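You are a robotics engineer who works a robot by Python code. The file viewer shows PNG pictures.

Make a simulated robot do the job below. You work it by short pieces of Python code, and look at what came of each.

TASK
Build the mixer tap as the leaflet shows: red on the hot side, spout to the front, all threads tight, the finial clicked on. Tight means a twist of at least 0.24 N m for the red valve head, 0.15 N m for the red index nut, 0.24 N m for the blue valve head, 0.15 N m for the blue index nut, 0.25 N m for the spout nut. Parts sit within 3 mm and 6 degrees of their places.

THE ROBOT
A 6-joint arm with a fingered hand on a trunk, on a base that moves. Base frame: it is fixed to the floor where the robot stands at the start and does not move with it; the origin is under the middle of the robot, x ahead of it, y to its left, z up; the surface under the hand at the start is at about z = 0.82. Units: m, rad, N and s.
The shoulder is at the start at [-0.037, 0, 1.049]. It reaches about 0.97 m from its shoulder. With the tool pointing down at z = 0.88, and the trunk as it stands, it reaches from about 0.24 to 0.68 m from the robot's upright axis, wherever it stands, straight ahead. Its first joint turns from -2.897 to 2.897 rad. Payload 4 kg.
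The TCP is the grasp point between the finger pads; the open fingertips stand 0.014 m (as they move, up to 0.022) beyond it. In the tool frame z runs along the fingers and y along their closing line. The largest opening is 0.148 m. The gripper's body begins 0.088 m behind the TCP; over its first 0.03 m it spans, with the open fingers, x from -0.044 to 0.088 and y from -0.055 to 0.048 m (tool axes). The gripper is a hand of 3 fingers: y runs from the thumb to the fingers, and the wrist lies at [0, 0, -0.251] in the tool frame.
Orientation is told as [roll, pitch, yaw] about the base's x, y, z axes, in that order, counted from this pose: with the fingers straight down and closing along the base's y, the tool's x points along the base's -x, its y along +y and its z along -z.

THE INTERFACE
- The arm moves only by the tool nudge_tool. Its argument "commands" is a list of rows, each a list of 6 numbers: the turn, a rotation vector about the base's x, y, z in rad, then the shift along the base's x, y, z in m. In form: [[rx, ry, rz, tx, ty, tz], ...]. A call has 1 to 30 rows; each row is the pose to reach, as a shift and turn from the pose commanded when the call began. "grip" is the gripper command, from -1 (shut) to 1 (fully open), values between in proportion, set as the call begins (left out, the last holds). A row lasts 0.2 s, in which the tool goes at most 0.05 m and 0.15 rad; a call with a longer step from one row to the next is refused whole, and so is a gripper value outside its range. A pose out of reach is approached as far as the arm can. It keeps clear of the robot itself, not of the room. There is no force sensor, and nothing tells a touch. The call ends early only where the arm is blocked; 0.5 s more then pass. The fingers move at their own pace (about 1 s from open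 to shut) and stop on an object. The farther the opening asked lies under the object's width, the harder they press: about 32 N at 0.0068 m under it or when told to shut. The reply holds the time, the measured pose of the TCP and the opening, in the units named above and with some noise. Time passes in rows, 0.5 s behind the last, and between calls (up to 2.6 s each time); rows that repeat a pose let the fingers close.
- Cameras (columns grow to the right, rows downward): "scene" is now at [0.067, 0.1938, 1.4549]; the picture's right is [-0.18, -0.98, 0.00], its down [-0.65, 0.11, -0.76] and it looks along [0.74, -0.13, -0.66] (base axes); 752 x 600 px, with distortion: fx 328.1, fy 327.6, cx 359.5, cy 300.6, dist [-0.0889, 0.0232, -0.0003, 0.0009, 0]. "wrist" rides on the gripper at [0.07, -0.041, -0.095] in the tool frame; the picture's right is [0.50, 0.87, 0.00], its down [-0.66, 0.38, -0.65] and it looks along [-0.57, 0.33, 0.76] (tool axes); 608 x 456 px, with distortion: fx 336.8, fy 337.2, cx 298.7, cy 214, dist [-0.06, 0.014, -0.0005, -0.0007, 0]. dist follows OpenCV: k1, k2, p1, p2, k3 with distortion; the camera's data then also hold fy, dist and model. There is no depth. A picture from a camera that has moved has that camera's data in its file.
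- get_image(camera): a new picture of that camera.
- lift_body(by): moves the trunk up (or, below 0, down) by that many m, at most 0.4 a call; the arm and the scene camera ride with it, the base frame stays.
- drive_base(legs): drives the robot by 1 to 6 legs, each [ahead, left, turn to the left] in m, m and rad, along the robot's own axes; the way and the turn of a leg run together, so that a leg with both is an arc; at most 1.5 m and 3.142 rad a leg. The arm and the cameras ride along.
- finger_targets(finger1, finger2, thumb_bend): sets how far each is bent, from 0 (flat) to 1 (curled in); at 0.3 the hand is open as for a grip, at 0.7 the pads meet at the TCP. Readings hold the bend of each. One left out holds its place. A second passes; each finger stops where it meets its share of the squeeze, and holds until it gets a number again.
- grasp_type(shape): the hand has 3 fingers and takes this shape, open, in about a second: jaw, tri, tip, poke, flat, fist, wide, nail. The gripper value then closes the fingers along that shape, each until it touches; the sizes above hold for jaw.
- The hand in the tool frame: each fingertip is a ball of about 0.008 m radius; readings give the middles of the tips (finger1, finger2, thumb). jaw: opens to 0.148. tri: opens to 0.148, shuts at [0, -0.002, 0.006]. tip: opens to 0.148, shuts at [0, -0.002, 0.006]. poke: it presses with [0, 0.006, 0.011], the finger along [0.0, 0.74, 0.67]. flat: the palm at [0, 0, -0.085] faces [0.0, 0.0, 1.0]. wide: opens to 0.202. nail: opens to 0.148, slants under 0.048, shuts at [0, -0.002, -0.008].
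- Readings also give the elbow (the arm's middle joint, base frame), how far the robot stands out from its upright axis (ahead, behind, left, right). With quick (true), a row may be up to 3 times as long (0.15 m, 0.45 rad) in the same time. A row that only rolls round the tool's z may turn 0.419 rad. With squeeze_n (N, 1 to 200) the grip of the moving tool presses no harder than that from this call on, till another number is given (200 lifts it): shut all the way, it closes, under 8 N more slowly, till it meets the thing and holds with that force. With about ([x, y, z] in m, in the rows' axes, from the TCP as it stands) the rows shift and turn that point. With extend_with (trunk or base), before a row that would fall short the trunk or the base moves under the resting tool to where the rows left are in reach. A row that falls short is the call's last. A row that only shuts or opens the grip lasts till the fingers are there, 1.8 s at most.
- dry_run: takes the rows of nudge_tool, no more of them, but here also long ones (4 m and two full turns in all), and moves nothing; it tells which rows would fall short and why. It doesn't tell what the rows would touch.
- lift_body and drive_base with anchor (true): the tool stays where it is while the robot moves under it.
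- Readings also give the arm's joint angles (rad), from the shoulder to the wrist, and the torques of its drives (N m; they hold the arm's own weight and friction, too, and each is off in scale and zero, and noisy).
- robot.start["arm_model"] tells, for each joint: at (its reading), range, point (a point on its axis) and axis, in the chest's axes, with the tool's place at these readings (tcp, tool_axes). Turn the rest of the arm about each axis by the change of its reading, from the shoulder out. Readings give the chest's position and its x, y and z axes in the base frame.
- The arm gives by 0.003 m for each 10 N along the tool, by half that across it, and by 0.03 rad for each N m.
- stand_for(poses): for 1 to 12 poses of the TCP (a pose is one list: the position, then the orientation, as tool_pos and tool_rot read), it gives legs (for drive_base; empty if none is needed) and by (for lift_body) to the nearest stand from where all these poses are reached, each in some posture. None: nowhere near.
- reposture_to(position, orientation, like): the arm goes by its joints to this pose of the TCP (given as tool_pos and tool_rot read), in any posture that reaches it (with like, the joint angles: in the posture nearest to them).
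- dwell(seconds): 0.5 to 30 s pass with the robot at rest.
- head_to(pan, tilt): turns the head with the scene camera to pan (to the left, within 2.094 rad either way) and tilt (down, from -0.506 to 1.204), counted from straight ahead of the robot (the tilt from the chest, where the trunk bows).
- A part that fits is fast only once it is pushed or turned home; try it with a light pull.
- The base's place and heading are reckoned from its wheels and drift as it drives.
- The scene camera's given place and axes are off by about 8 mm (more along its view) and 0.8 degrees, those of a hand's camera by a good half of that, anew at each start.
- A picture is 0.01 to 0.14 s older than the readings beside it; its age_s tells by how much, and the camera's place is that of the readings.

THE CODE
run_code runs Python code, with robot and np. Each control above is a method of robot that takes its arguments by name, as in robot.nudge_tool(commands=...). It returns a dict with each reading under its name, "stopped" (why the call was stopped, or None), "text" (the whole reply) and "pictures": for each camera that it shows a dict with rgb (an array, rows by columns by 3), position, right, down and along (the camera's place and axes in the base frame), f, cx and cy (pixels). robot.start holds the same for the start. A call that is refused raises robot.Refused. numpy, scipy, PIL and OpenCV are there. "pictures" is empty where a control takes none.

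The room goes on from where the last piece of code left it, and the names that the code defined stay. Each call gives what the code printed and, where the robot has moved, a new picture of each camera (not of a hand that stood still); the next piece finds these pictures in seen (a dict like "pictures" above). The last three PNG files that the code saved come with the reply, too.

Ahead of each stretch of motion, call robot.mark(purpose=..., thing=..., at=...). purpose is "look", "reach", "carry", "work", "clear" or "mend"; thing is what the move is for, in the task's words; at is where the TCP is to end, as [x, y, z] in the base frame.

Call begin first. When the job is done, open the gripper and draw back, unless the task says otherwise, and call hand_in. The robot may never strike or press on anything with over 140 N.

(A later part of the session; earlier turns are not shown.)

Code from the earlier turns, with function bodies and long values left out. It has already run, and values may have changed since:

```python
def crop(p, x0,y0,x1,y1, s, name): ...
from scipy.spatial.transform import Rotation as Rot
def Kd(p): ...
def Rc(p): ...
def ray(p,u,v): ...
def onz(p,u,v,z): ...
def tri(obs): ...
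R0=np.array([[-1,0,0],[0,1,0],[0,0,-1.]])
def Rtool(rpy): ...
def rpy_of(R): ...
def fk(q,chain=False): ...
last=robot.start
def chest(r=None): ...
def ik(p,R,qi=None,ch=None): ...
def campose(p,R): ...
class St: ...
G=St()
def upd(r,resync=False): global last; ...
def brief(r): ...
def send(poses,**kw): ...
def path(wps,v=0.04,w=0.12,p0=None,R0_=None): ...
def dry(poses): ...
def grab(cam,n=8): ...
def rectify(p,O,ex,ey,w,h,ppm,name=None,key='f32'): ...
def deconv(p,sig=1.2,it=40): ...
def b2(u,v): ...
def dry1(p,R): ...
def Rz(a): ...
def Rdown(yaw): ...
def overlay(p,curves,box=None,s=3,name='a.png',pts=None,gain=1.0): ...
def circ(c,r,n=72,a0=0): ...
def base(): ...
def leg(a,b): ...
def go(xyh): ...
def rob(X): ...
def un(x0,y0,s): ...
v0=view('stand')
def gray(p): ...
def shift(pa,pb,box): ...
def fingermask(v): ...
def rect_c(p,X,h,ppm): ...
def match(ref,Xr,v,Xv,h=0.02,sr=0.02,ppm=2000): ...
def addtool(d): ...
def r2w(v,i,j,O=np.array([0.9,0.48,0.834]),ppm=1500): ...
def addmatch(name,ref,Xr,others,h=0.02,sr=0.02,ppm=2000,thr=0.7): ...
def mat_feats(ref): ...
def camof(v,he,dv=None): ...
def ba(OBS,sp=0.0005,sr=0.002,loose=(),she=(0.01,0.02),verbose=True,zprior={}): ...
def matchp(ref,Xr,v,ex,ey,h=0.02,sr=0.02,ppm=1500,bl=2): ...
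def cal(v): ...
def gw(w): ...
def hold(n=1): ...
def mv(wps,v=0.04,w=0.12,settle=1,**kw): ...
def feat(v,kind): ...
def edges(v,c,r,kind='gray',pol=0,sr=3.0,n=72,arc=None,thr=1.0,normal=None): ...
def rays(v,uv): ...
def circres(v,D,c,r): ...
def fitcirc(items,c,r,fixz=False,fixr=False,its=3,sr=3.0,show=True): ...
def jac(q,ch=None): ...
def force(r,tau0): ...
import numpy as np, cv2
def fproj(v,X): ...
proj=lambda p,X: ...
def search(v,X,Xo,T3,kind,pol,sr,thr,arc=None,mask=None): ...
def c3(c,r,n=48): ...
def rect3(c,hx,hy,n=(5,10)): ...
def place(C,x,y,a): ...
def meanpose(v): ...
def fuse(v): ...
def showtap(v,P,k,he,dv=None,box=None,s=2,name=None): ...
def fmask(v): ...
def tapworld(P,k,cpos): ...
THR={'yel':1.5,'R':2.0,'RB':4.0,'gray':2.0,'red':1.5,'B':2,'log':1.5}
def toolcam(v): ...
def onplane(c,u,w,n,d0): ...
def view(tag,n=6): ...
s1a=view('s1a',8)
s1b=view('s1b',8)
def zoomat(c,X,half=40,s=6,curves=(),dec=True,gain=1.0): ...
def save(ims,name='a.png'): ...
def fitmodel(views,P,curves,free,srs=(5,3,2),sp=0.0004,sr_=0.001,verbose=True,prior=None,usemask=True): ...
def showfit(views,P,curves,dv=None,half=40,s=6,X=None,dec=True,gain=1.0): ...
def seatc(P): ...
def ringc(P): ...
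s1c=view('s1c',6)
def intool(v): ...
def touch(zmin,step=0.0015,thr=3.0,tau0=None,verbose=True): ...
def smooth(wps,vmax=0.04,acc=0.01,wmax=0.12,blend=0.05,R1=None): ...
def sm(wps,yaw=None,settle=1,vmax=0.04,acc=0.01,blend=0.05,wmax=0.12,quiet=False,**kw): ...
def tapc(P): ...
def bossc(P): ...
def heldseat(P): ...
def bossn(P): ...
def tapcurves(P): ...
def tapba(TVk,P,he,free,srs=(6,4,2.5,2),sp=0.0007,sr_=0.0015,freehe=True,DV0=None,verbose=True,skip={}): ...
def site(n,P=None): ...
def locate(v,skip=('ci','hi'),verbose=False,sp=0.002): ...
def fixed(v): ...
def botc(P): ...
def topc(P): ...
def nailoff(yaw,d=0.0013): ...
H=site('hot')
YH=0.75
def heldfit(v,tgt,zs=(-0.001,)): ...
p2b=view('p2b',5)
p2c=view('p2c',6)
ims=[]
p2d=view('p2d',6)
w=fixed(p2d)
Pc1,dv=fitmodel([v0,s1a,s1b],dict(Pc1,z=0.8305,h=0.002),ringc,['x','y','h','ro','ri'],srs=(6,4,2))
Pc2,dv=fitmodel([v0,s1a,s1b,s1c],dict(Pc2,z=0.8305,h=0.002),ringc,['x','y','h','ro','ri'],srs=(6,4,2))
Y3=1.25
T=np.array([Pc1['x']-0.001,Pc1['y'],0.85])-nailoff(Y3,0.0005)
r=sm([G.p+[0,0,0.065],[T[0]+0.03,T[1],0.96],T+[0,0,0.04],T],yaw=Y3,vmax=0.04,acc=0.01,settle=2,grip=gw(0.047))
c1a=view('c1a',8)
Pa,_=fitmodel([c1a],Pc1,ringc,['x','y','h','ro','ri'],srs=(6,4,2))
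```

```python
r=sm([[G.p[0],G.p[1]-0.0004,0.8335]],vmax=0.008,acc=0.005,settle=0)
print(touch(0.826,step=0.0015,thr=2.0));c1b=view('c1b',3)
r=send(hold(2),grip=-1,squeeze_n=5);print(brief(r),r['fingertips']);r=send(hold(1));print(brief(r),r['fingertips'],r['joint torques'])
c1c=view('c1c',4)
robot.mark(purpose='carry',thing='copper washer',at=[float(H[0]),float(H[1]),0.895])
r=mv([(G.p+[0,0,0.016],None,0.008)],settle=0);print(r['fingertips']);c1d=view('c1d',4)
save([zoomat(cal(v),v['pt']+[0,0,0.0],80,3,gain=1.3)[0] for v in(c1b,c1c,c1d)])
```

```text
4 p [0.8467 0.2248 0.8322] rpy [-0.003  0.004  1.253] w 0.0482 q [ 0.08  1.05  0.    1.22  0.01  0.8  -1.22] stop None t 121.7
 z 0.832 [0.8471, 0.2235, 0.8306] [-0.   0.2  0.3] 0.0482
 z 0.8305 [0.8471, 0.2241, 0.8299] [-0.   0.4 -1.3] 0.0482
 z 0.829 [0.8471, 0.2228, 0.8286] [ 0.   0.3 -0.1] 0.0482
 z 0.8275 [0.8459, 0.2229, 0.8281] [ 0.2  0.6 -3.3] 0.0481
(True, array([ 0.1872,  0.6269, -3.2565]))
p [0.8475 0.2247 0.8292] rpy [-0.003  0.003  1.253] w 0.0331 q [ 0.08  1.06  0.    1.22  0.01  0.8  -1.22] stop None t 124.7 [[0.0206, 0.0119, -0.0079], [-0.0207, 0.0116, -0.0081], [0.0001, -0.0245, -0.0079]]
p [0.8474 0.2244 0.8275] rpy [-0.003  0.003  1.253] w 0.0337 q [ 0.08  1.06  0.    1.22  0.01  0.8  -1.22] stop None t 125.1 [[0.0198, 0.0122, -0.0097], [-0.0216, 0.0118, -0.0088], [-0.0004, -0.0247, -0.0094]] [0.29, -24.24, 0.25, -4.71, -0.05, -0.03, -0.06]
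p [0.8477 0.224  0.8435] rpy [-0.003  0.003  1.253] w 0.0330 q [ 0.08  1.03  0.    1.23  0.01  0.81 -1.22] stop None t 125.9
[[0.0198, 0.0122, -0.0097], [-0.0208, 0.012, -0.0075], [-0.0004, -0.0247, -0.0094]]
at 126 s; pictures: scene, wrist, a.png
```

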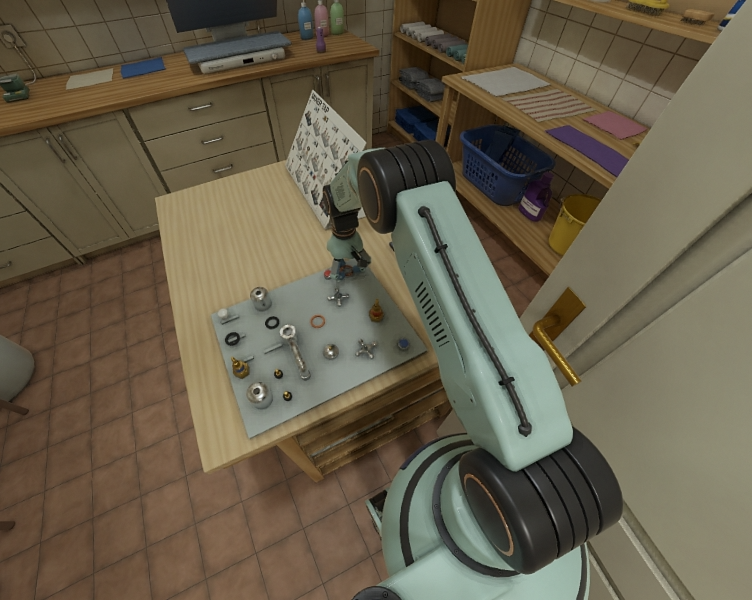

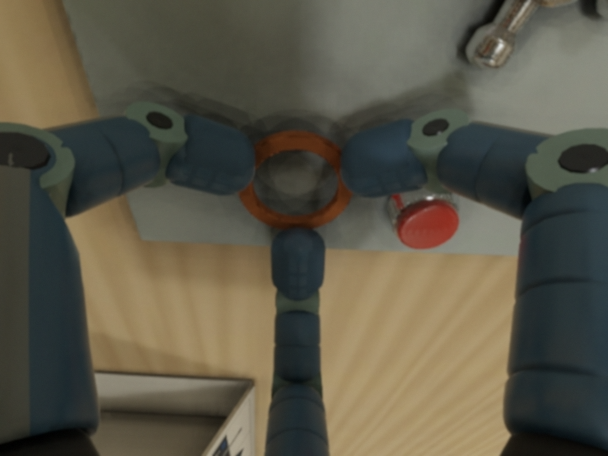

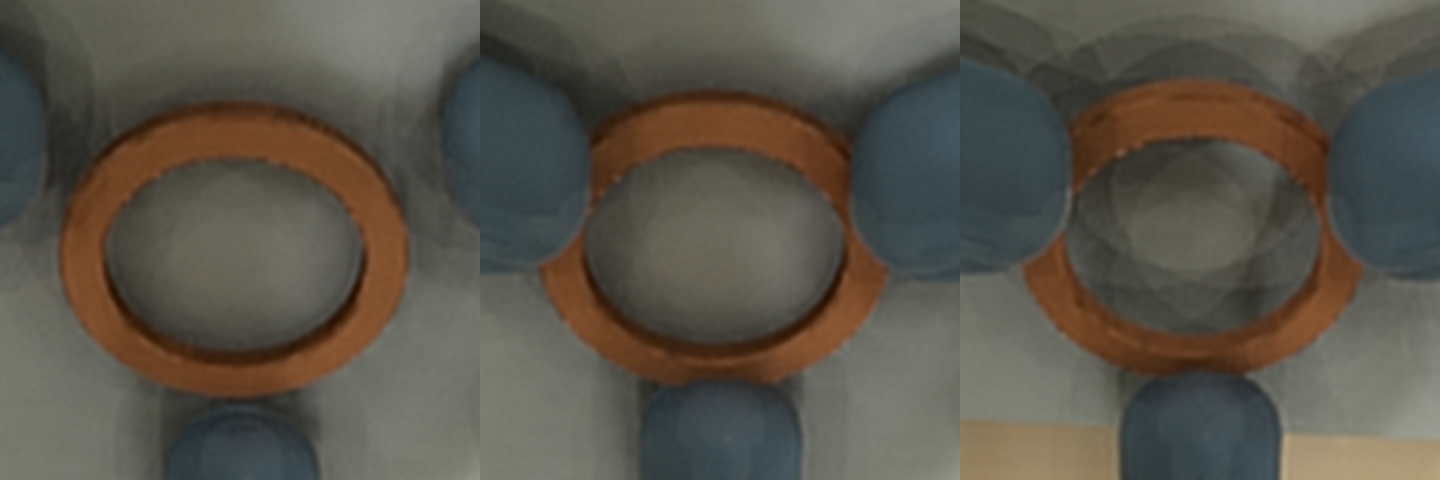

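```python
def heldring(P):
    x,y=P['x'],P['y'];k=P.get('kind','red');pol=P.get('pol',-1)
    n=Rot.from_rotvec([P.get('rx',0),P.get('ry',0),0]).as_matrix();c=np.array([x,y,P['z']])
    def cc(h,r):
        X,Xo,T=c3([0,0,h],r,72);return X@n.T+c,Xo@n.T+c,T@n.T
    return {'top':(cc(P['h'],P['ro']),k,pol,[(10,170)]),'bot':(cc(0,P['ro']),k,pol,[(190,350)]),'it':(cc(P['h'],P['ri']),k,-pol,[(190,350)]),'ib':(cc(0,P['ri']),k,-pol,[(10,170)])}
Pw,_=fitmodel([c1b],Pa,heldring,['x','y','h','ro','ri'])
def ringrel(v,Pw=Pw,z=0.0,free=('x','y','z','rx','ry')):
    P_,_=fitmodel([v],dict(Pw,x=v['pt'][0],y=v['pt'][1],z=v['pt'][2]+z,rx=0,ry=0),heldring,list(free),srs=(7,4,2),verbose=False)
    X=np.array([P_['x'],P_['y'],P_['z']]);print(v['tag'],'rel',np.round((X-v['pt'])*1000,2),'tilt',np.round(np.degrees([P_['rx'],P_['ry']]),1),'w',v['width']);return X,P_
for v in(c1b,c1c,c1d): ringrel(v)
r=sm([G.p+[0.005,0,0.035]],vmax=0.012,acc=0.004,settle=0);c1e=view('c1e',4);ringrel(c1e);
```

```text
c1b  {'top': (36, 0.39), 'bot': (30, 0.17), 'it': (31, 0.15), 'ib': (34, 0.17)}
x=847.40(0.03) y=224.58(0.08) h=2.66(0.19) ro=19.38(0.07) ri=14.40(0.04)
c1b rel [0.75 0.44 2.48] tilt [0.1 0.2] w 0.0481
c1c rel [ 1.08 -1.04  2.81] tilt [-0.2  0.1] w 0.0337
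c1d rel [ 1.27 -1.19  1.23] tilt [-0.1 -0.4] w 0.033
6 p [0.853  0.2252 0.8786] rpy [-0.003  0.003  1.253] w 0.0330 q [ 0.09  0.97  0.    1.24  0.01  0.86 -1.23] stop None t 127.5
c1e rel [ 1.05  0.35 -0.99] tilt [4. 1.] w 0.033
at 127 s; pictures: scene, wrist
```

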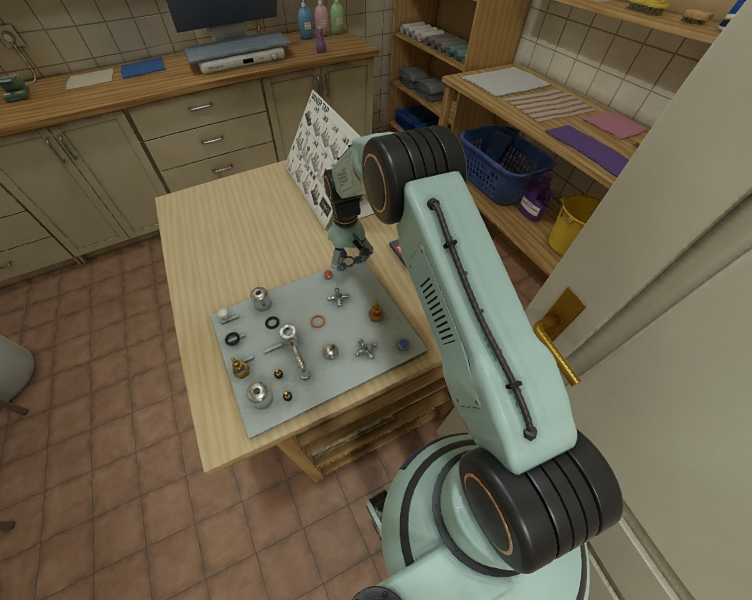

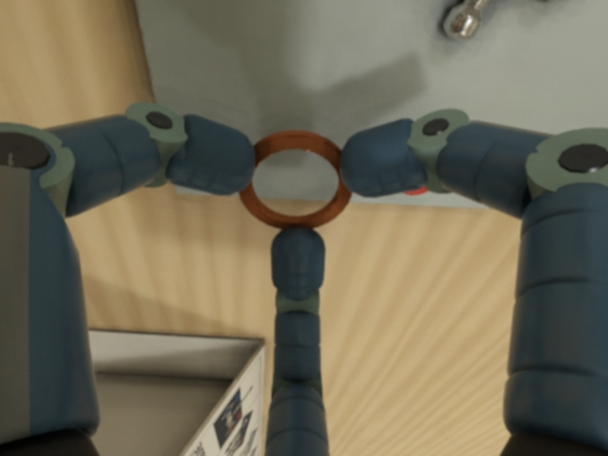

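```python
print(shift(c1d,c1e,(270,122,325,160)))
RELW=Rz(-Y3)@np.array([0.00127,-0.00119,0.0012])
H=site('hot')+[0.0003,0.0003,0]
T=np.r_[H[:2],0.912]-Rz(YH)@RELW*[1,1,0]+[-0.0018,-0.0003,0]
r=sm([[G.p[0]+0.02,G.p[1],0.94],[T[0],T[1],0.945],T],yaw=YH,vmax=0.028,acc=0.005,settle=2,blend=0.05);c1f=view('c1f',8)
print(shift(c1d,c1f,(270,122,325,160)))
def report(v,rel,tgt,circs,half=70,s=5):
    P=locate(v);X=P+v['Rr']@R0.T@rel;print('cmd',G.p,'true',P,'target - part',np.round((tgt-X)*1000,2))
    w=fixed(v);return (tgt-X),zoomat(cal(w),X,half,s,[circ(tgt,r_) for r_ in circs[0]]+[circ(X+[0,0,h_],r_) for r_,h_ in circs[1]],gain=1.3)[0]
d,im=report(c1f,RELW,H,([0.0106,0.014],[(0.0144,0.0026),(0.0194,0)]));save([im])
```

```text
None
18 p [1.0737 0.2597 0.9108] rpy [0.    0.001 0.747] w 0.0330 q [ 0.42  1.13  0.    0.81  0.03  1.14 -1.06] stop None t 131.2
[ 1.8989 -4.9774]
cmd [1.0729 0.2596 0.912 ] true [1.0749 0.2598 0.9117] target - part [-0.19  0.13 -8.07]
at 131 s; pictures: scene, wrist, a.png
```

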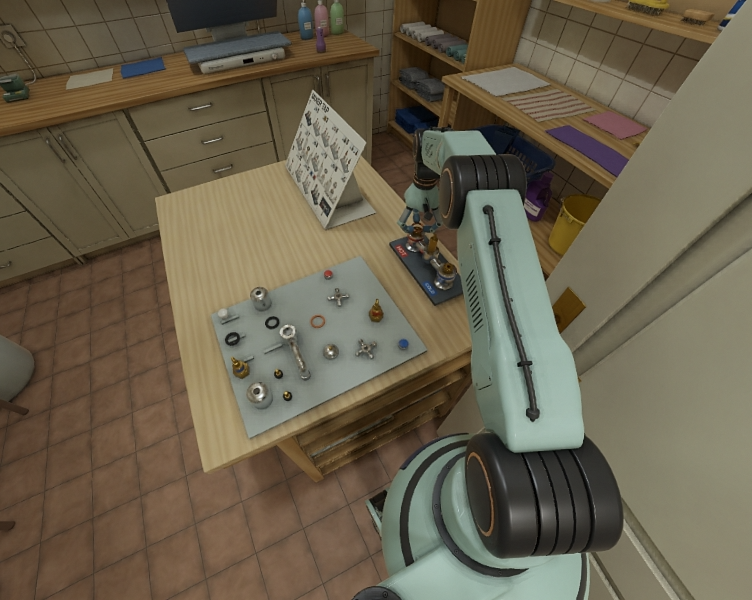

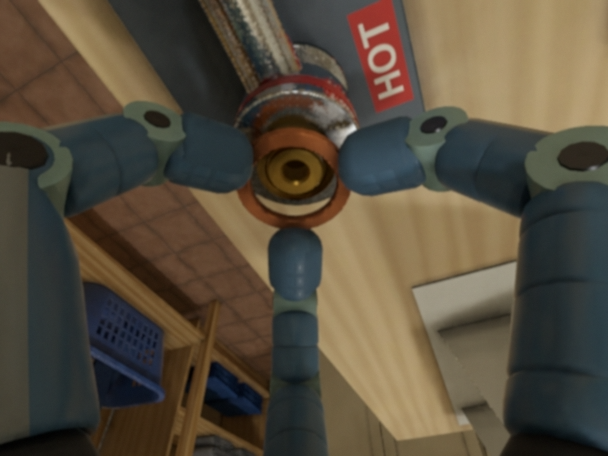

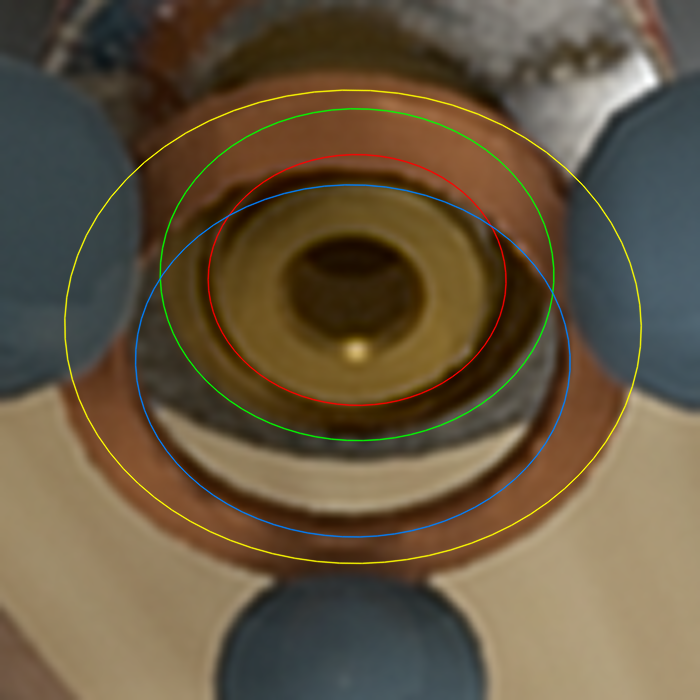

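```python
THR['red']=2.2
w=fixed(c1f);X,Pf=ringrel(w,z=0.0);print('target - part',(H-X)*1000,last['fingertips'])
save(showfit([w],Pf,heldring,half=70,s=5,gain=1.3))
```

```text
c1f rel [ 1.77 -0.05 -1.38] tilt [ 4.1 -0. ] w 0.033
target - part [-1.4246 -1.4758 -5.487 ] [[0.0208, 0.011, -0.0087], [-0.0211, 0.0107, -0.0092], [-0.0005, -0.0248, -0.0087]]
at 131 s; pictures: a.png
```

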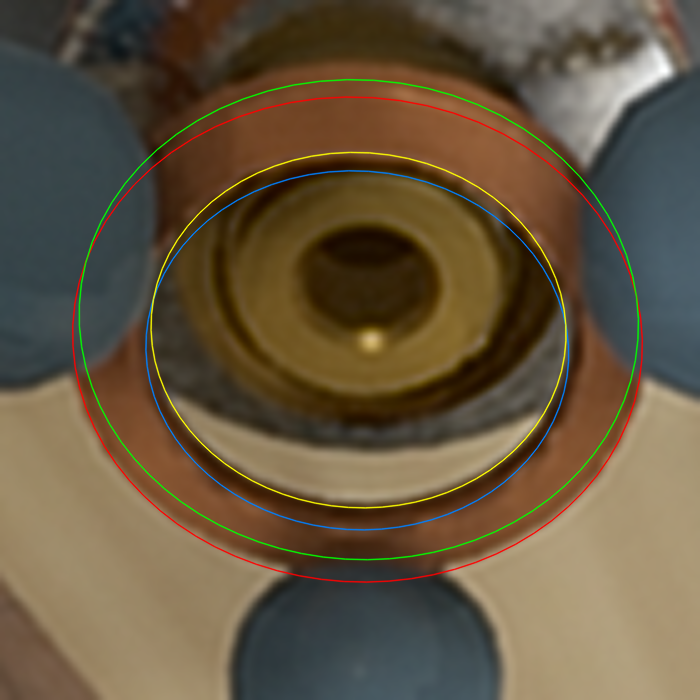

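```python
def axes(yaw): 
    fw=np.array([np.cos(yaw+np.pi/6),np.sin(yaw+np.pi/6),0]);return np.array([-fw[1],fw[0],0]),fw   # picture right, away from camera
rt,fw=axes(YH);print(rt,fw)
r=send([(np.r_[(G.p+0.001*rt)[:2],0.909],G.R),(np.r_[(G.p+0.001*rt)[:2],0.9065],G.R)]+[(np.r_[(G.p+0.001*rt)[:2],0.9065],G.R)]);tau0=np.array(r['joint torques'])
c1g=view('c1g',8);print(locate(c1g));w=fixed(c1g)
save([zoomat(cal(w),H,65,6,[],gain=1.3)[0],zoomat(cal(w),H,65,6,[circ(H,0.0106),circ(H,0.014)],gain=1.3)[0]])
```

```text
[-0.9562  0.2928  0.    ] [0.2928 0.9562 0.    ]
[1.074  0.2602 0.9064]
at 132 s; pictures: scene, wrist, a.png
```

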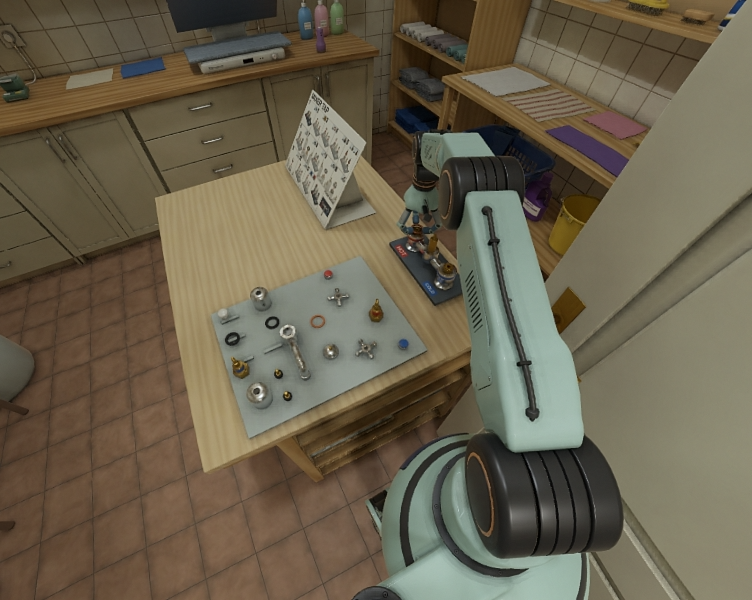

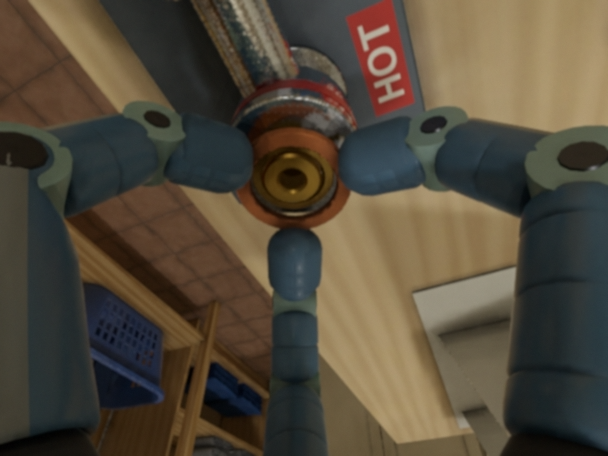

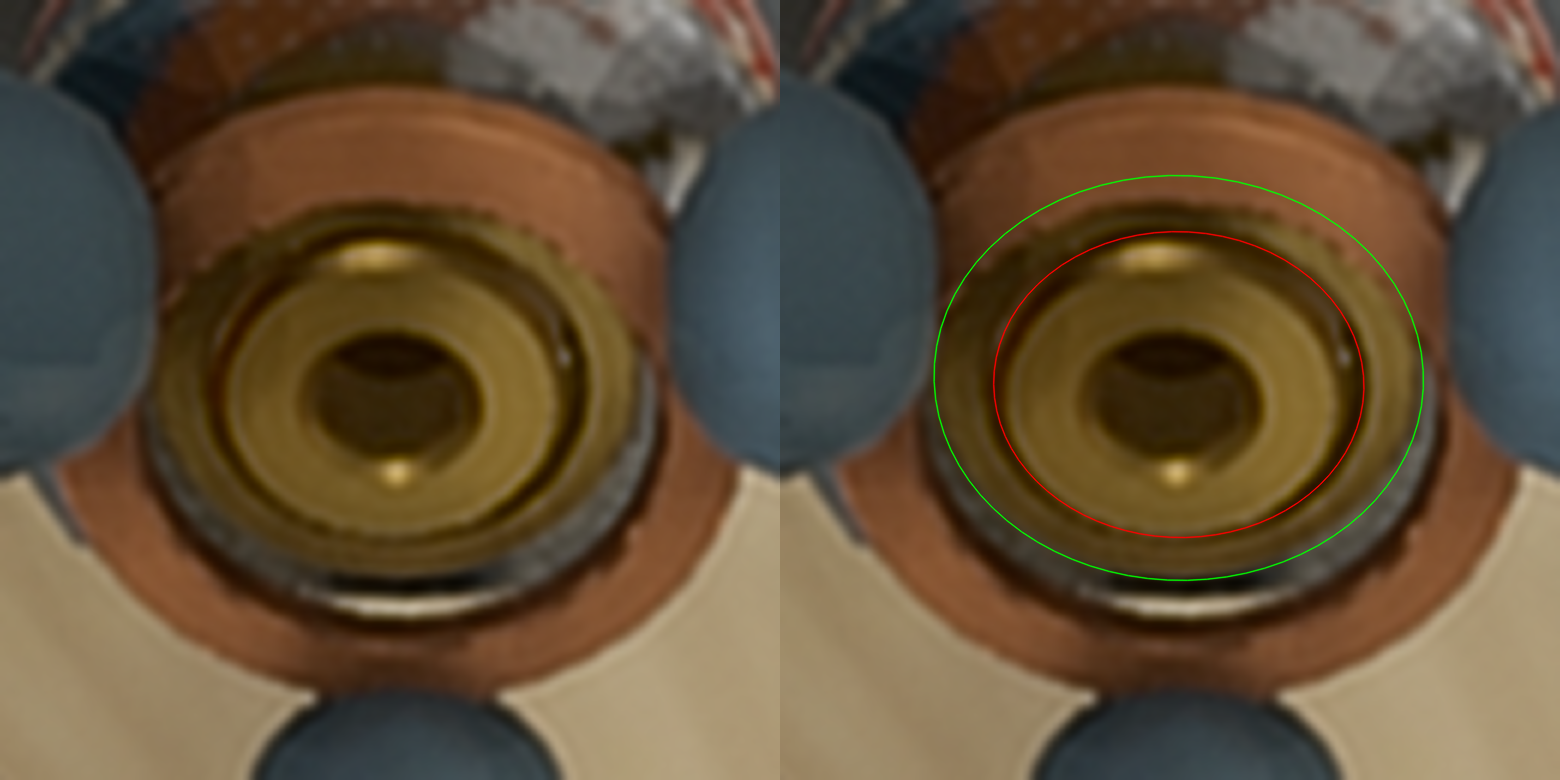

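```python
r=send([(np.r_[G.p[:2],z],G.R) for z in(0.904,0.9015,0.899)]);print(brief(r),force(r,tau0));c1h=view('c1h',3)
print(touch(0.888,step=0.0015,thr=1.8,tau0=tau0));c1i=view('c1i',4);print(locate(c1i))
save([zoomat(cal(v),H-[0,0,0.006],70,4,[],gain=1.3)[0] for v in(c1h,c1i)])
```

```text
p [1.0738 0.2605 0.8995] rpy [ 0.001 -0.001  0.75 ] w 0.0330 q [ 0.41  1.15  0.    0.81  0.03  1.12 -1.06] stop None t 132.8 [0.0245 0.5746 0.3778]
 z 0.8975 [1.0727, 0.2591, 0.8947] [0.  0.1 0.5] 0.033
 z 0.896 [1.073, 0.2586, 0.8961] [ 0.   0.3 -1.3] 0.0331
 z 0.8945 [1.073, 0.2585, 0.8956] [-0.3 -0.6 -2. ] 0.0338
(True, array([-0.2585, -0.569 , -2.0455]))
[1.0735 0.2592 0.8958]
at 134 s; pictures: scene, wrist, a.png
```

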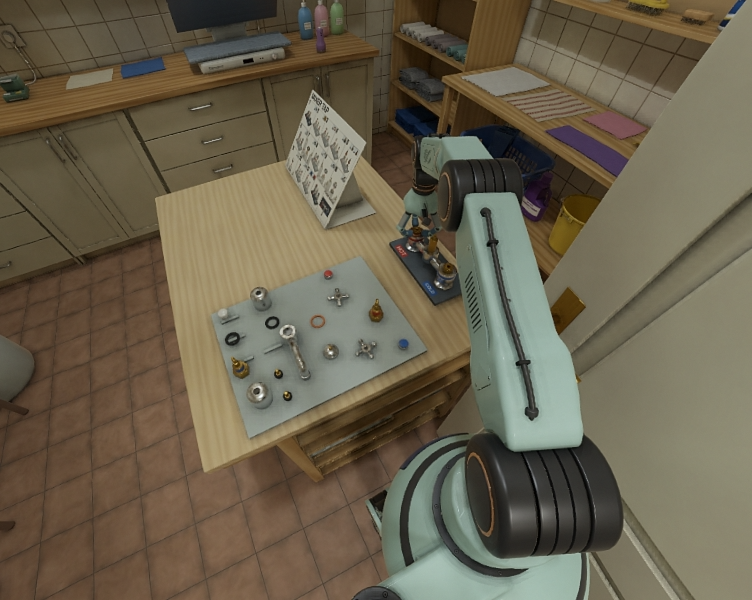

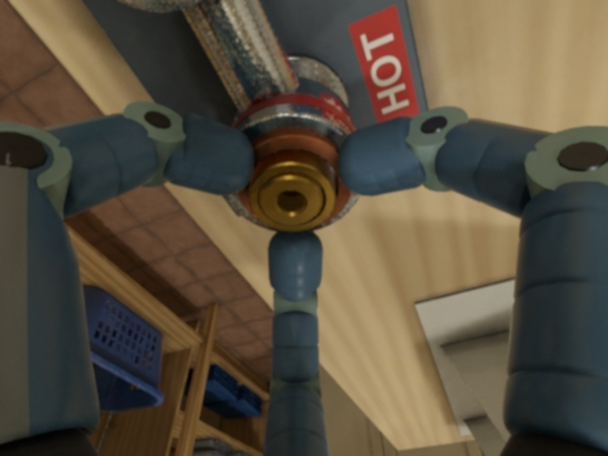

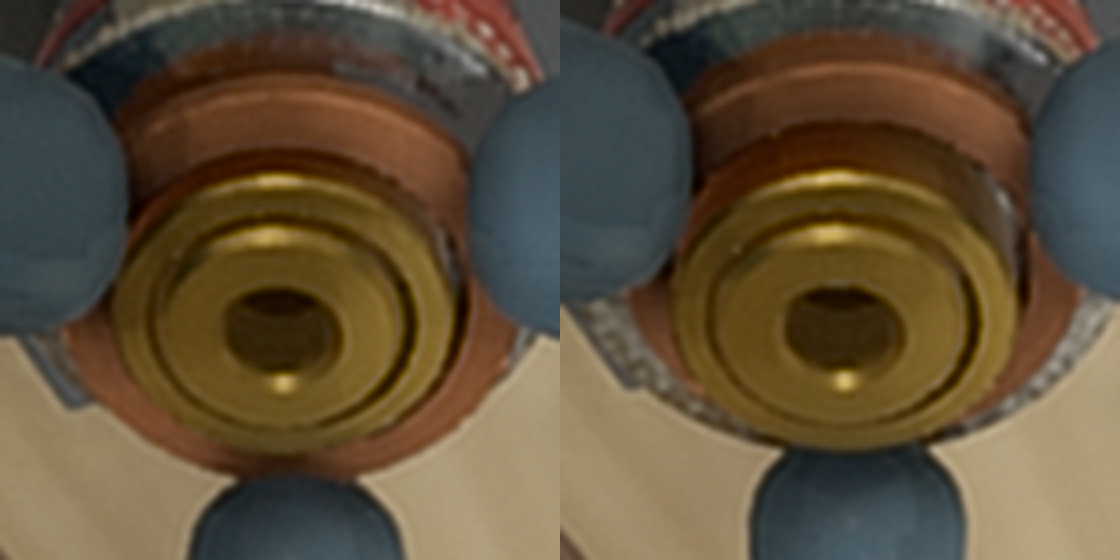

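```python
robot.mark(purpose='clear',thing='copper washer',at=[float(G.p[0]),float(G.p[1]),0.95])
r=send([(G.p+[0,0,0.001],G.R)]*3,grip=gw(0.047))
r=sm([G.p+[0,0,0.03]],vmax=0.015,acc=0.008,settle=0);c1j=view('c1j',4);locate(c1j)
Pz,_=fitmodel([fixed(c1j)],dict(Pw,x=H[0],y=H[1],z=0.8955),heldring,['x','y','z'],srs=(4,2));print(H)
im=showfit([fixed(c1j)],Pz,lambda P:{'t':heldring(P)['top']},half=55,s=5,gain=1.3)
Y4=0.1
T=np.array([Pc2['x']-0.0005,Pc2['y'],0.85])-nailoff(Y4,0.001)
robot.mark(purpose='reach',thing='second copper washer',at=[Pc2['x'],Pc2['y'],0.83])
r=sm([G.p+[0,0,0.045],[T[0]+0.03,T[1]+0.02,0.95],T+[0,0,0.04],T],yaw=Y4,vmax=0.045,acc=0.012,settle=2);c2a=view('c2a',6)
Pa,_=fitmodel([c2a],dict(Pw,x=Pc2['x'],y=Pc2['y'],z=0.8305),heldring,['x','y'],srs=(6,4,2));d=np.array([Pa['x'],Pa['y'],Pa['z']])-c2a['pt']-nailoff(Y4,0.001);print(d*1000)
save(im)
```

```text
4 p [1.0737 0.2592 0.9251] rpy [ 0.001 -0.001  0.75 ] w 0.0475 q [ 0.42  1.11  0.    0.81  0.03  1.16 -1.06] stop None t 136.3
   c1j  {'top': (34, 0.27), 'bot': (29, 0.56), 'it': (9, 0.64), 'ib': (6, 0.73)}
x=1074.47(0.06) y=257.07(0.13) z=897.15(0.24)
[1.0752 0.2582 0.9048]
17 p [0.728  0.0931 0.8485] rpy [ 0.001 -0.002  0.096] w 0.0475 q [-0.16  0.8   0.    1.75 -0.02  0.52  0.21] stop None t 139.8
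   c2a  {'top': (35, 0.55), 'bot': (30, 0.21), 'it': (31, 0.29), 'ib': (34, 0.19)}
x=726.46(0.03) y=93.51(0.04)
[ -1.4551   0.2948 -18.3915]
at 140 s; pictures: scene, wrist, a.png
```

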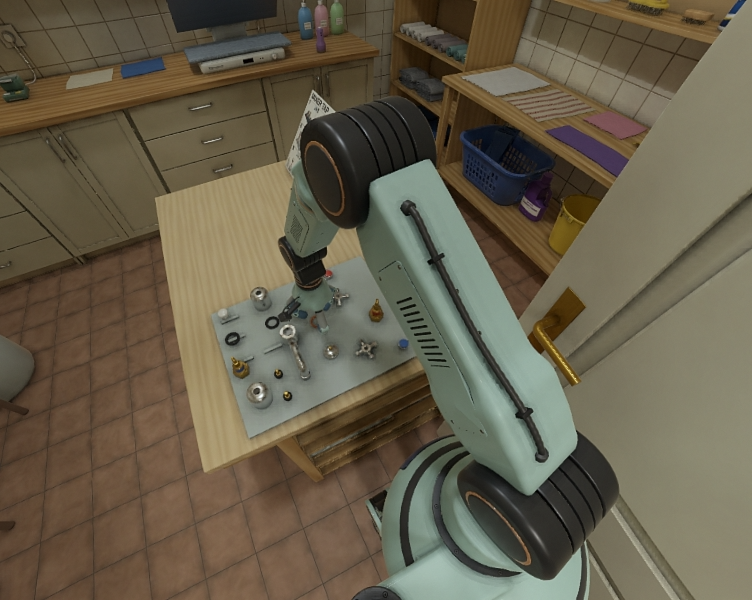

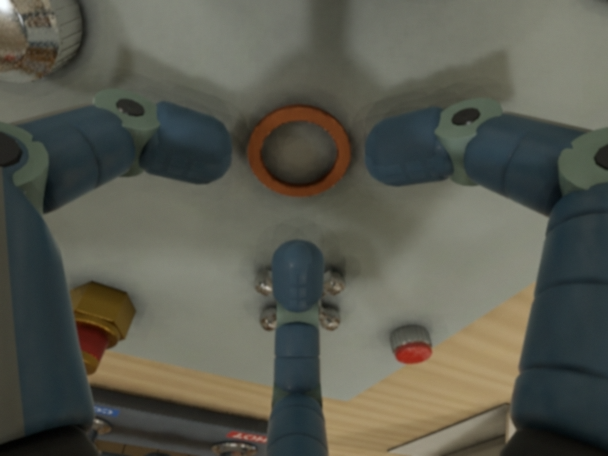

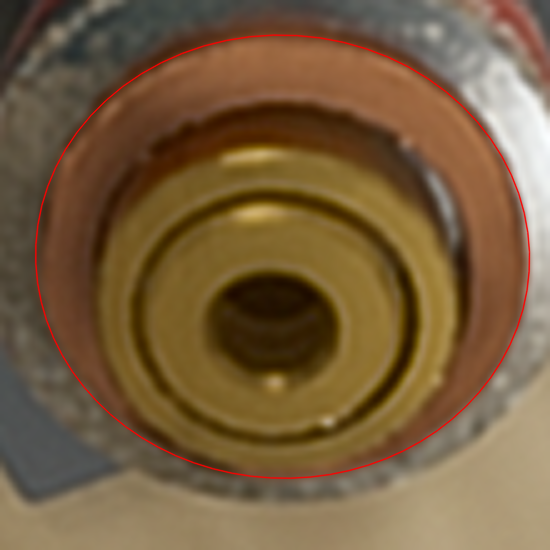

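```python
r=sm([[G.p[0]+d[0],G.p[1]+d[1],0.8315]],vmax=0.008,acc=0.005,settle=0)
print(touch(0.825,step=0.002,thr=2.0))
r=send(hold(3),grip=-1,squeeze_n=5);print(brief(r),r['fingertips'])
Cc=site('cold')
robot.mark(purpose='carry',thing='second copper washer',at=[float(Cc[0]),float(Cc[1]),0.896])
r=mv([(G.p+[0,0,0.016],None,0.008)],settle=0);c2d=view('c2d',4);X,_=ringrel(c2d);REL2=Rz(-Y4)@(X-c2d['pt'])
if 0.031<last['width']<0.036:
    T=np.r_[Cc[:2],0.909]-Rz(Y4)@REL2*[1,1,0]+[-0.0017,0.0004,0]
    r=sm([[G.p[0],G.p[1],0.945],[0.9,0.125,0.95],[T[0],T[1],0.945],T],vmax=0.028,acc=0.005,settle=2,blend=0.05);c2f=view('c2f',8)
    d,im=report(c2f,REL2,Cc,([0.0106,0.014],[(0.0148,0.0026),(0.0194,0)]),65,6);save([im])
```

```text
4 p [0.7252 0.096  0.8328] rpy [ 0.001 -0.002  0.098] w 0.0475 q [-0.17  0.84  0.    1.73 -0.03  0.5   0.21] stop None t 140.9
 z 0.8295 [0.7253, 0.0947, 0.8288] [-0.2  0.2 -1.9] 0.0479
 z 0.8275 [0.7252, 0.0948, 0.8284] [ 0.1 -0.2 -4. ] 0.0481
(True, array([ 0.1374, -0.2063, -3.9519]))
p [0.7252 0.095  0.828 ] rpy [0.001 0.    0.096] w 0.0338 q [-0.17  0.85  0.    1.73 -0.03  0.49  0.21] stop None t 143.1 [[0.021, 0.0106, -0.0085], [-0.0208, 0.0115, -0.0091], [-0.0007, -0.0242, -0.009]]
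p [0.7259 0.0948 0.8437] rpy [0.001 0.    0.098] w 0.0337 q [-0.17  0.82  0.    1.74 -0.02  0.52  0.21] stop None t 144.0
c2d rel [-0.92  0.1   1.6 ] tilt [-0.2  0.1] w 0.0337
25 p [1.0944 0.098  0.9079] rpy [ 0.001 -0.002  0.096] w 0.0331 q [ 0.54  0.75  0.    1.64  0.05  0.69 -0.56] stop None t 149.1
cmd [1.0926 0.0993 0.909 ] true [1.0947 0.0987 0.9082] target - part [-0.31  0.19 -4.96]
at 149 s; pictures: scene, wrist, a.png
```

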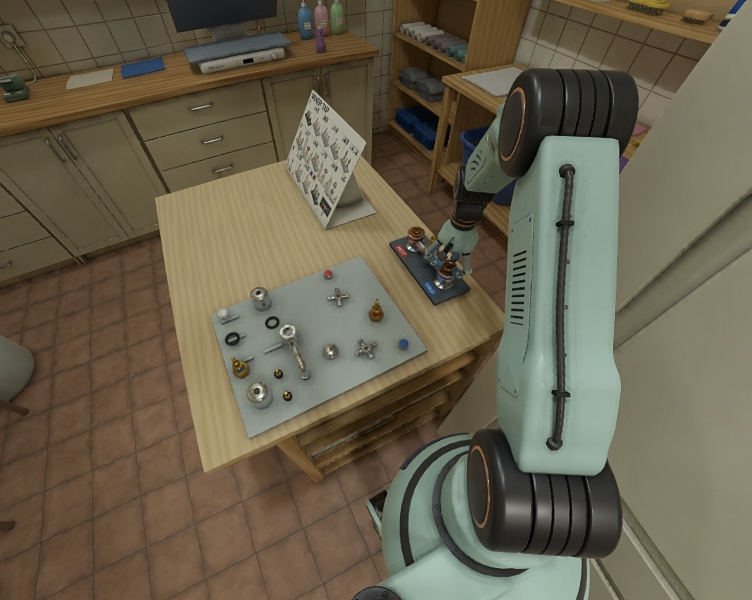

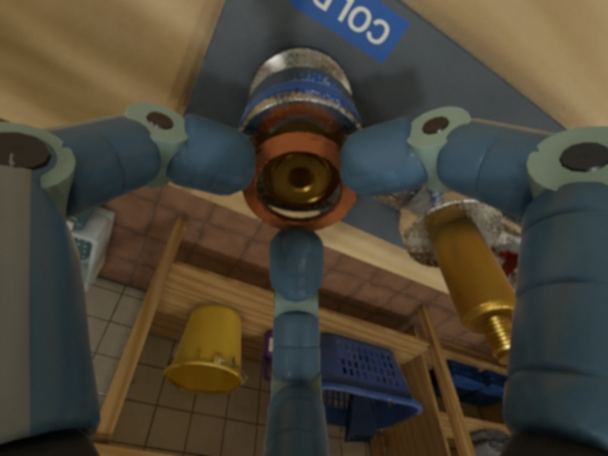

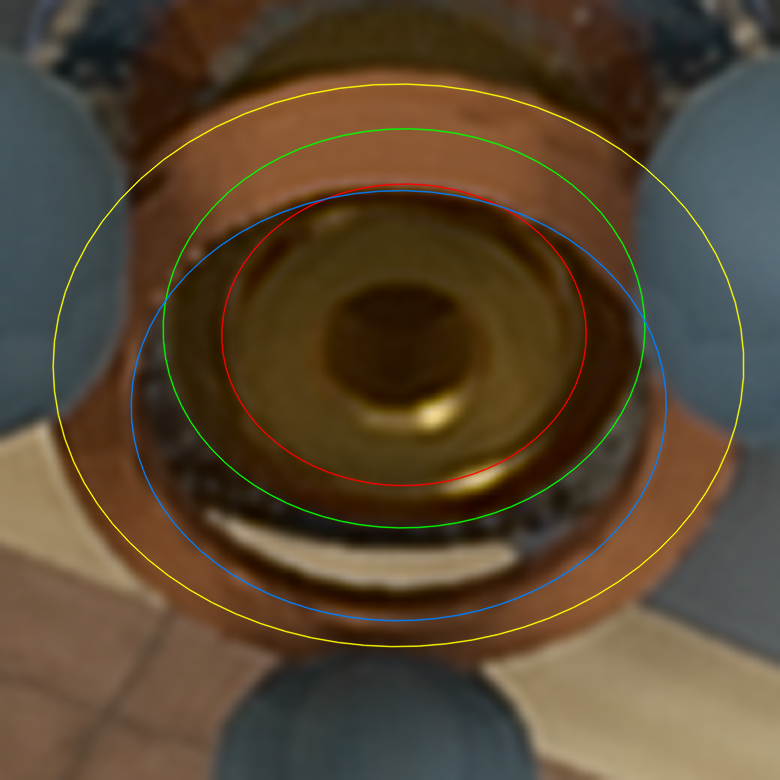

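```python
rt,fw=axes(Y4);tau0=np.array(last['joint torques']);xy=(G.p+0.0006*rt+0.0002*fw)[:2]
r=send([(np.r_[xy,z],G.R) for z in(0.9065,0.904,0.9015,0.899,0.8975)]);print(brief(r),force(r,tau0))
print(touch(0.890,step=0.0015,thr=1.8,tau0=tau0));c2i=view('c2i',4);print(locate(c2i))
save([zoomat(cal(v),Cc-[0,0,0.006],70,4,[],gain=1.3)[0] for v in(c2i,)])
```

```text
p [1.0933 0.0985 0.9004] rpy [0.001 0.    0.098] w 0.0320 q [ 0.54  0.77  0.    1.64  0.06  0.68 -0.56] stop None t 150.4 [ 1.6932  2.7701 -6.082 ]
 z 0.896 [1.0931, 0.0985, 0.9] [ 1.4  2.8 -7.4] 0.0313
(True, array([ 1.366 ,  2.8094, -7.4113]))
[1.0943 0.099  0.8997]
at 151 s; pictures: scene, wrist, a.png
```

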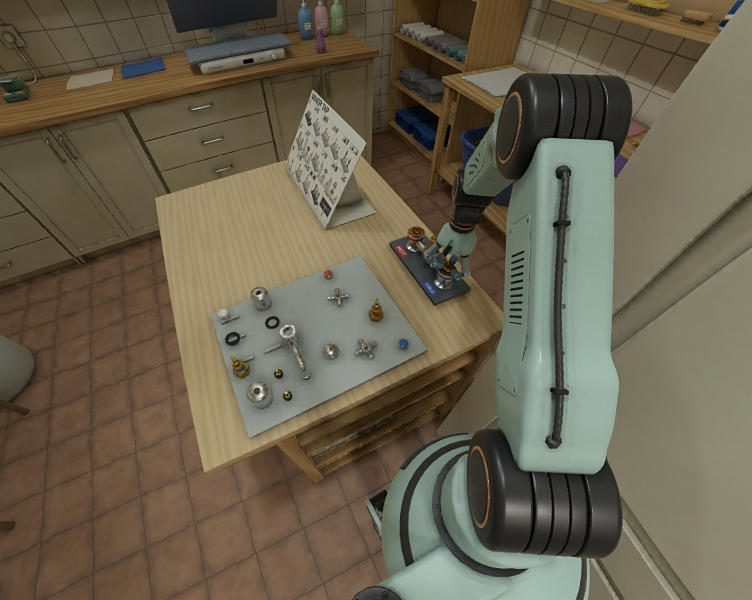

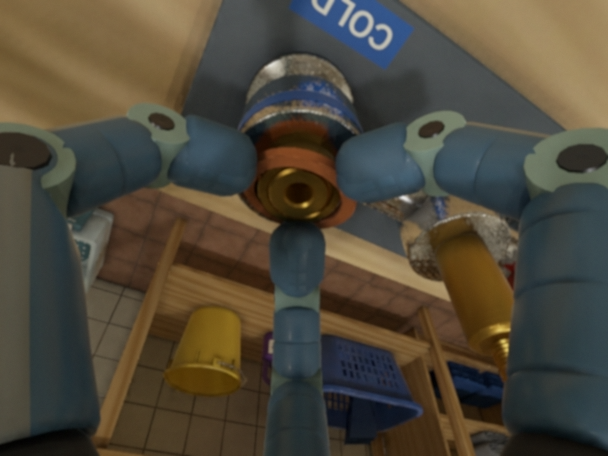

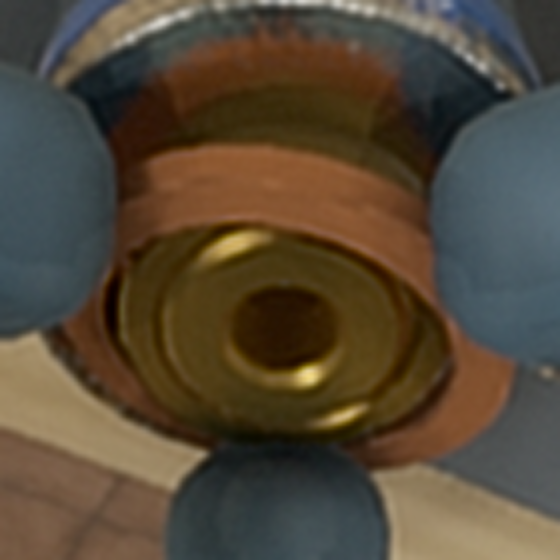

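```python
robot.mark(purpose='mend',thing='copper washer caught on the rim',at=[float(Cc[0]),float(Cc[1]),0.897])
xy2=xy+(0.0007*rt-0.0012*fw)[:2]
r=send([(np.r_[xy,0.900],G.R),(np.r_[xy2,0.900],G.R),(np.r_[xy2,0.8995],G.R)]);print(brief(r),force(r,tau0));c2j=view('c2j',4);print(locate(c2j))
save([zoomat(cal(v),Cc-[0,0,0.004],70,5,[],gain=1.3)[0] for v in(c2j,)])
```

```text
p [1.0935 0.0984 0.9011] rpy [ 0.001 -0.002  0.098] w 0.0294 q [ 0.53  0.76  0.    1.64  0.05  0.68 -0.56] stop None t 151.6 [-1.5284  3.137  -4.6208]
[1.0935 0.0991 0.901 ]
at 152 s; pictures: scene, wrist, a.png
```

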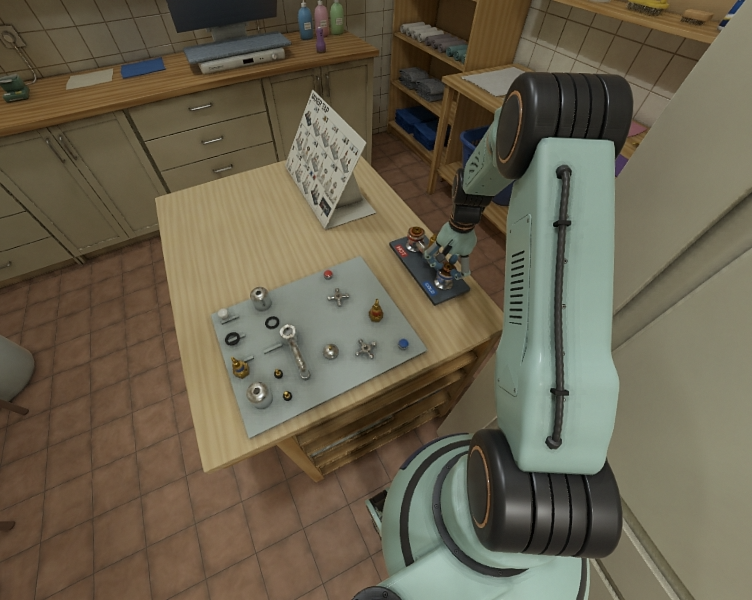

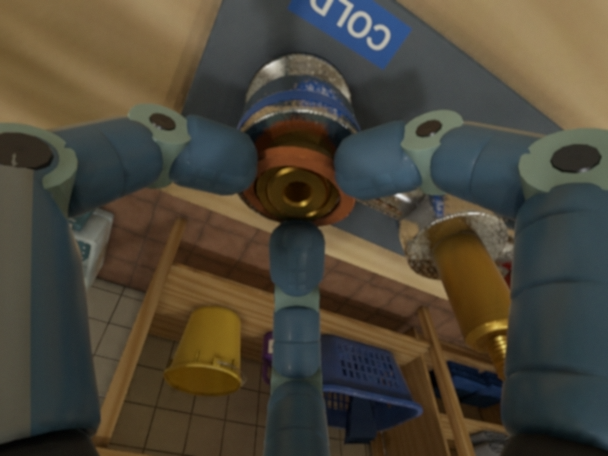

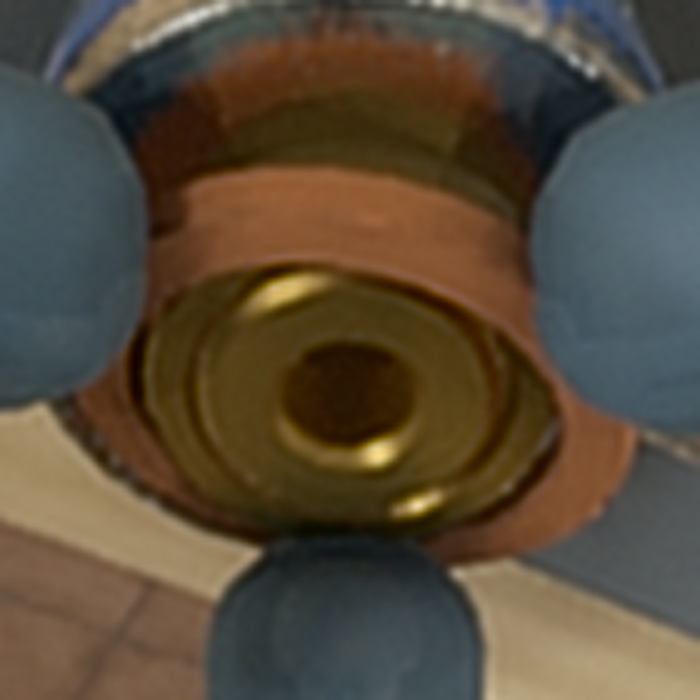

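```python
r=send([(G.p+[0,0,0.001],G.R)]*3,grip=gw(0.047));print(brief(r),force(r,tau0));c2k=view('c2k',6);print(locate(c2k))
save([zoomat(cal(v),Cc-[0,0,0.004],75,5,[],gain=1.3)[0] for v in(c2k,)])
```

```text
p [1.093  0.0998 0.9001] rpy [ 0.001 -0.002  0.098] w 0.0478 q [ 0.53  0.77  0.    1.64  0.05  0.68 -0.55] stop None t 152.6 [-0.0747 -0.1007  0.1255]
[1.0936 0.1003 0.9   ]
at 153 s; pictures: scene, wrist, a.png
```

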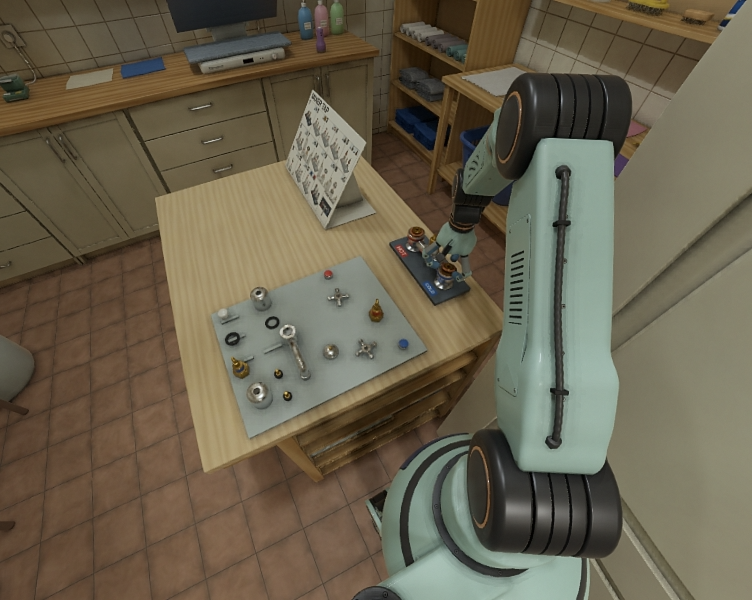

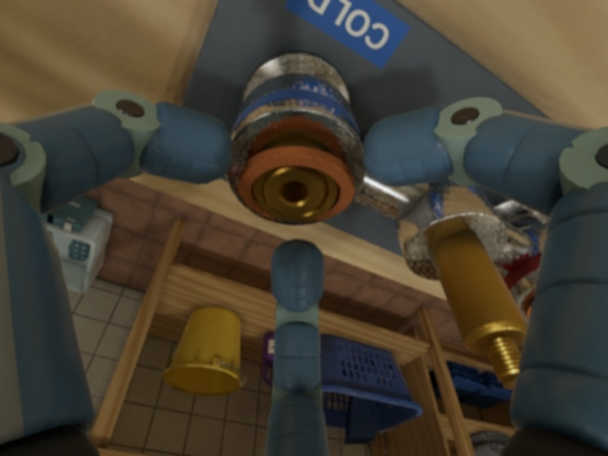

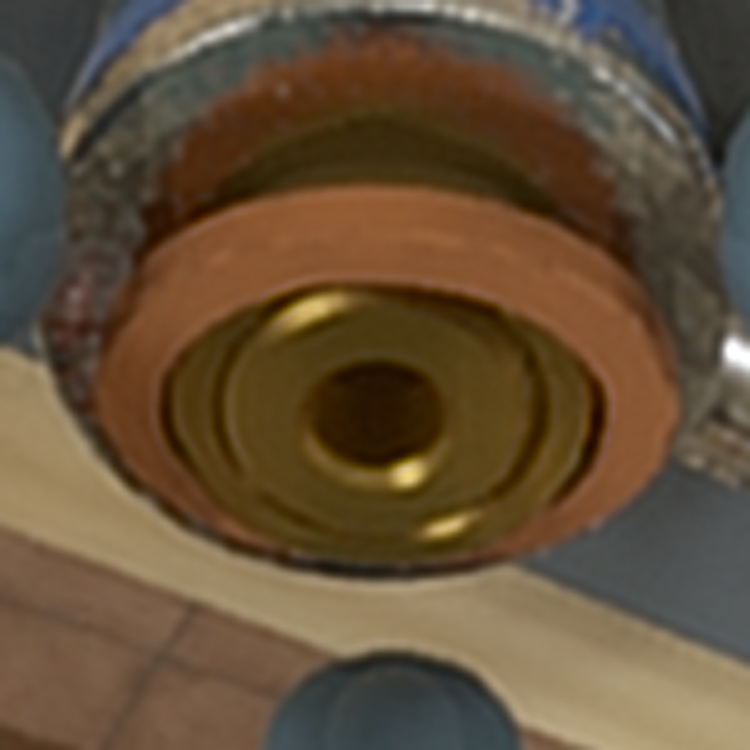

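```python
B_=np.r_[G.p[:2],0.8975];tau0=np.array(last['joint torques'])
r=send([(B_,G.R),(B_-0.003*fw,G.R),(B_-0.0055*fw,G.R)]);print(force(r,tau0));ims=[]
for dd in(0.0,0.0015):
    if dd: r=send([(G.p-dd*fw,G.R)]);print(force(r,tau0))
    c2l=view('c2l',4);print(locate(c2l));ims.append(zoomat(cal(c2l),Cc-[0,0,0.004],75,4,[],gain=1.3)[0])
save(ims)
```

```text
[ 0.0105  0.0928 -0.777 ]
[1.0882 0.0966 0.8976]
[ 0.3911 -0.0859 -0.346 ]
[1.087  0.096  0.8977]
at 154 s; pictures: scene, wrist, a.png
```

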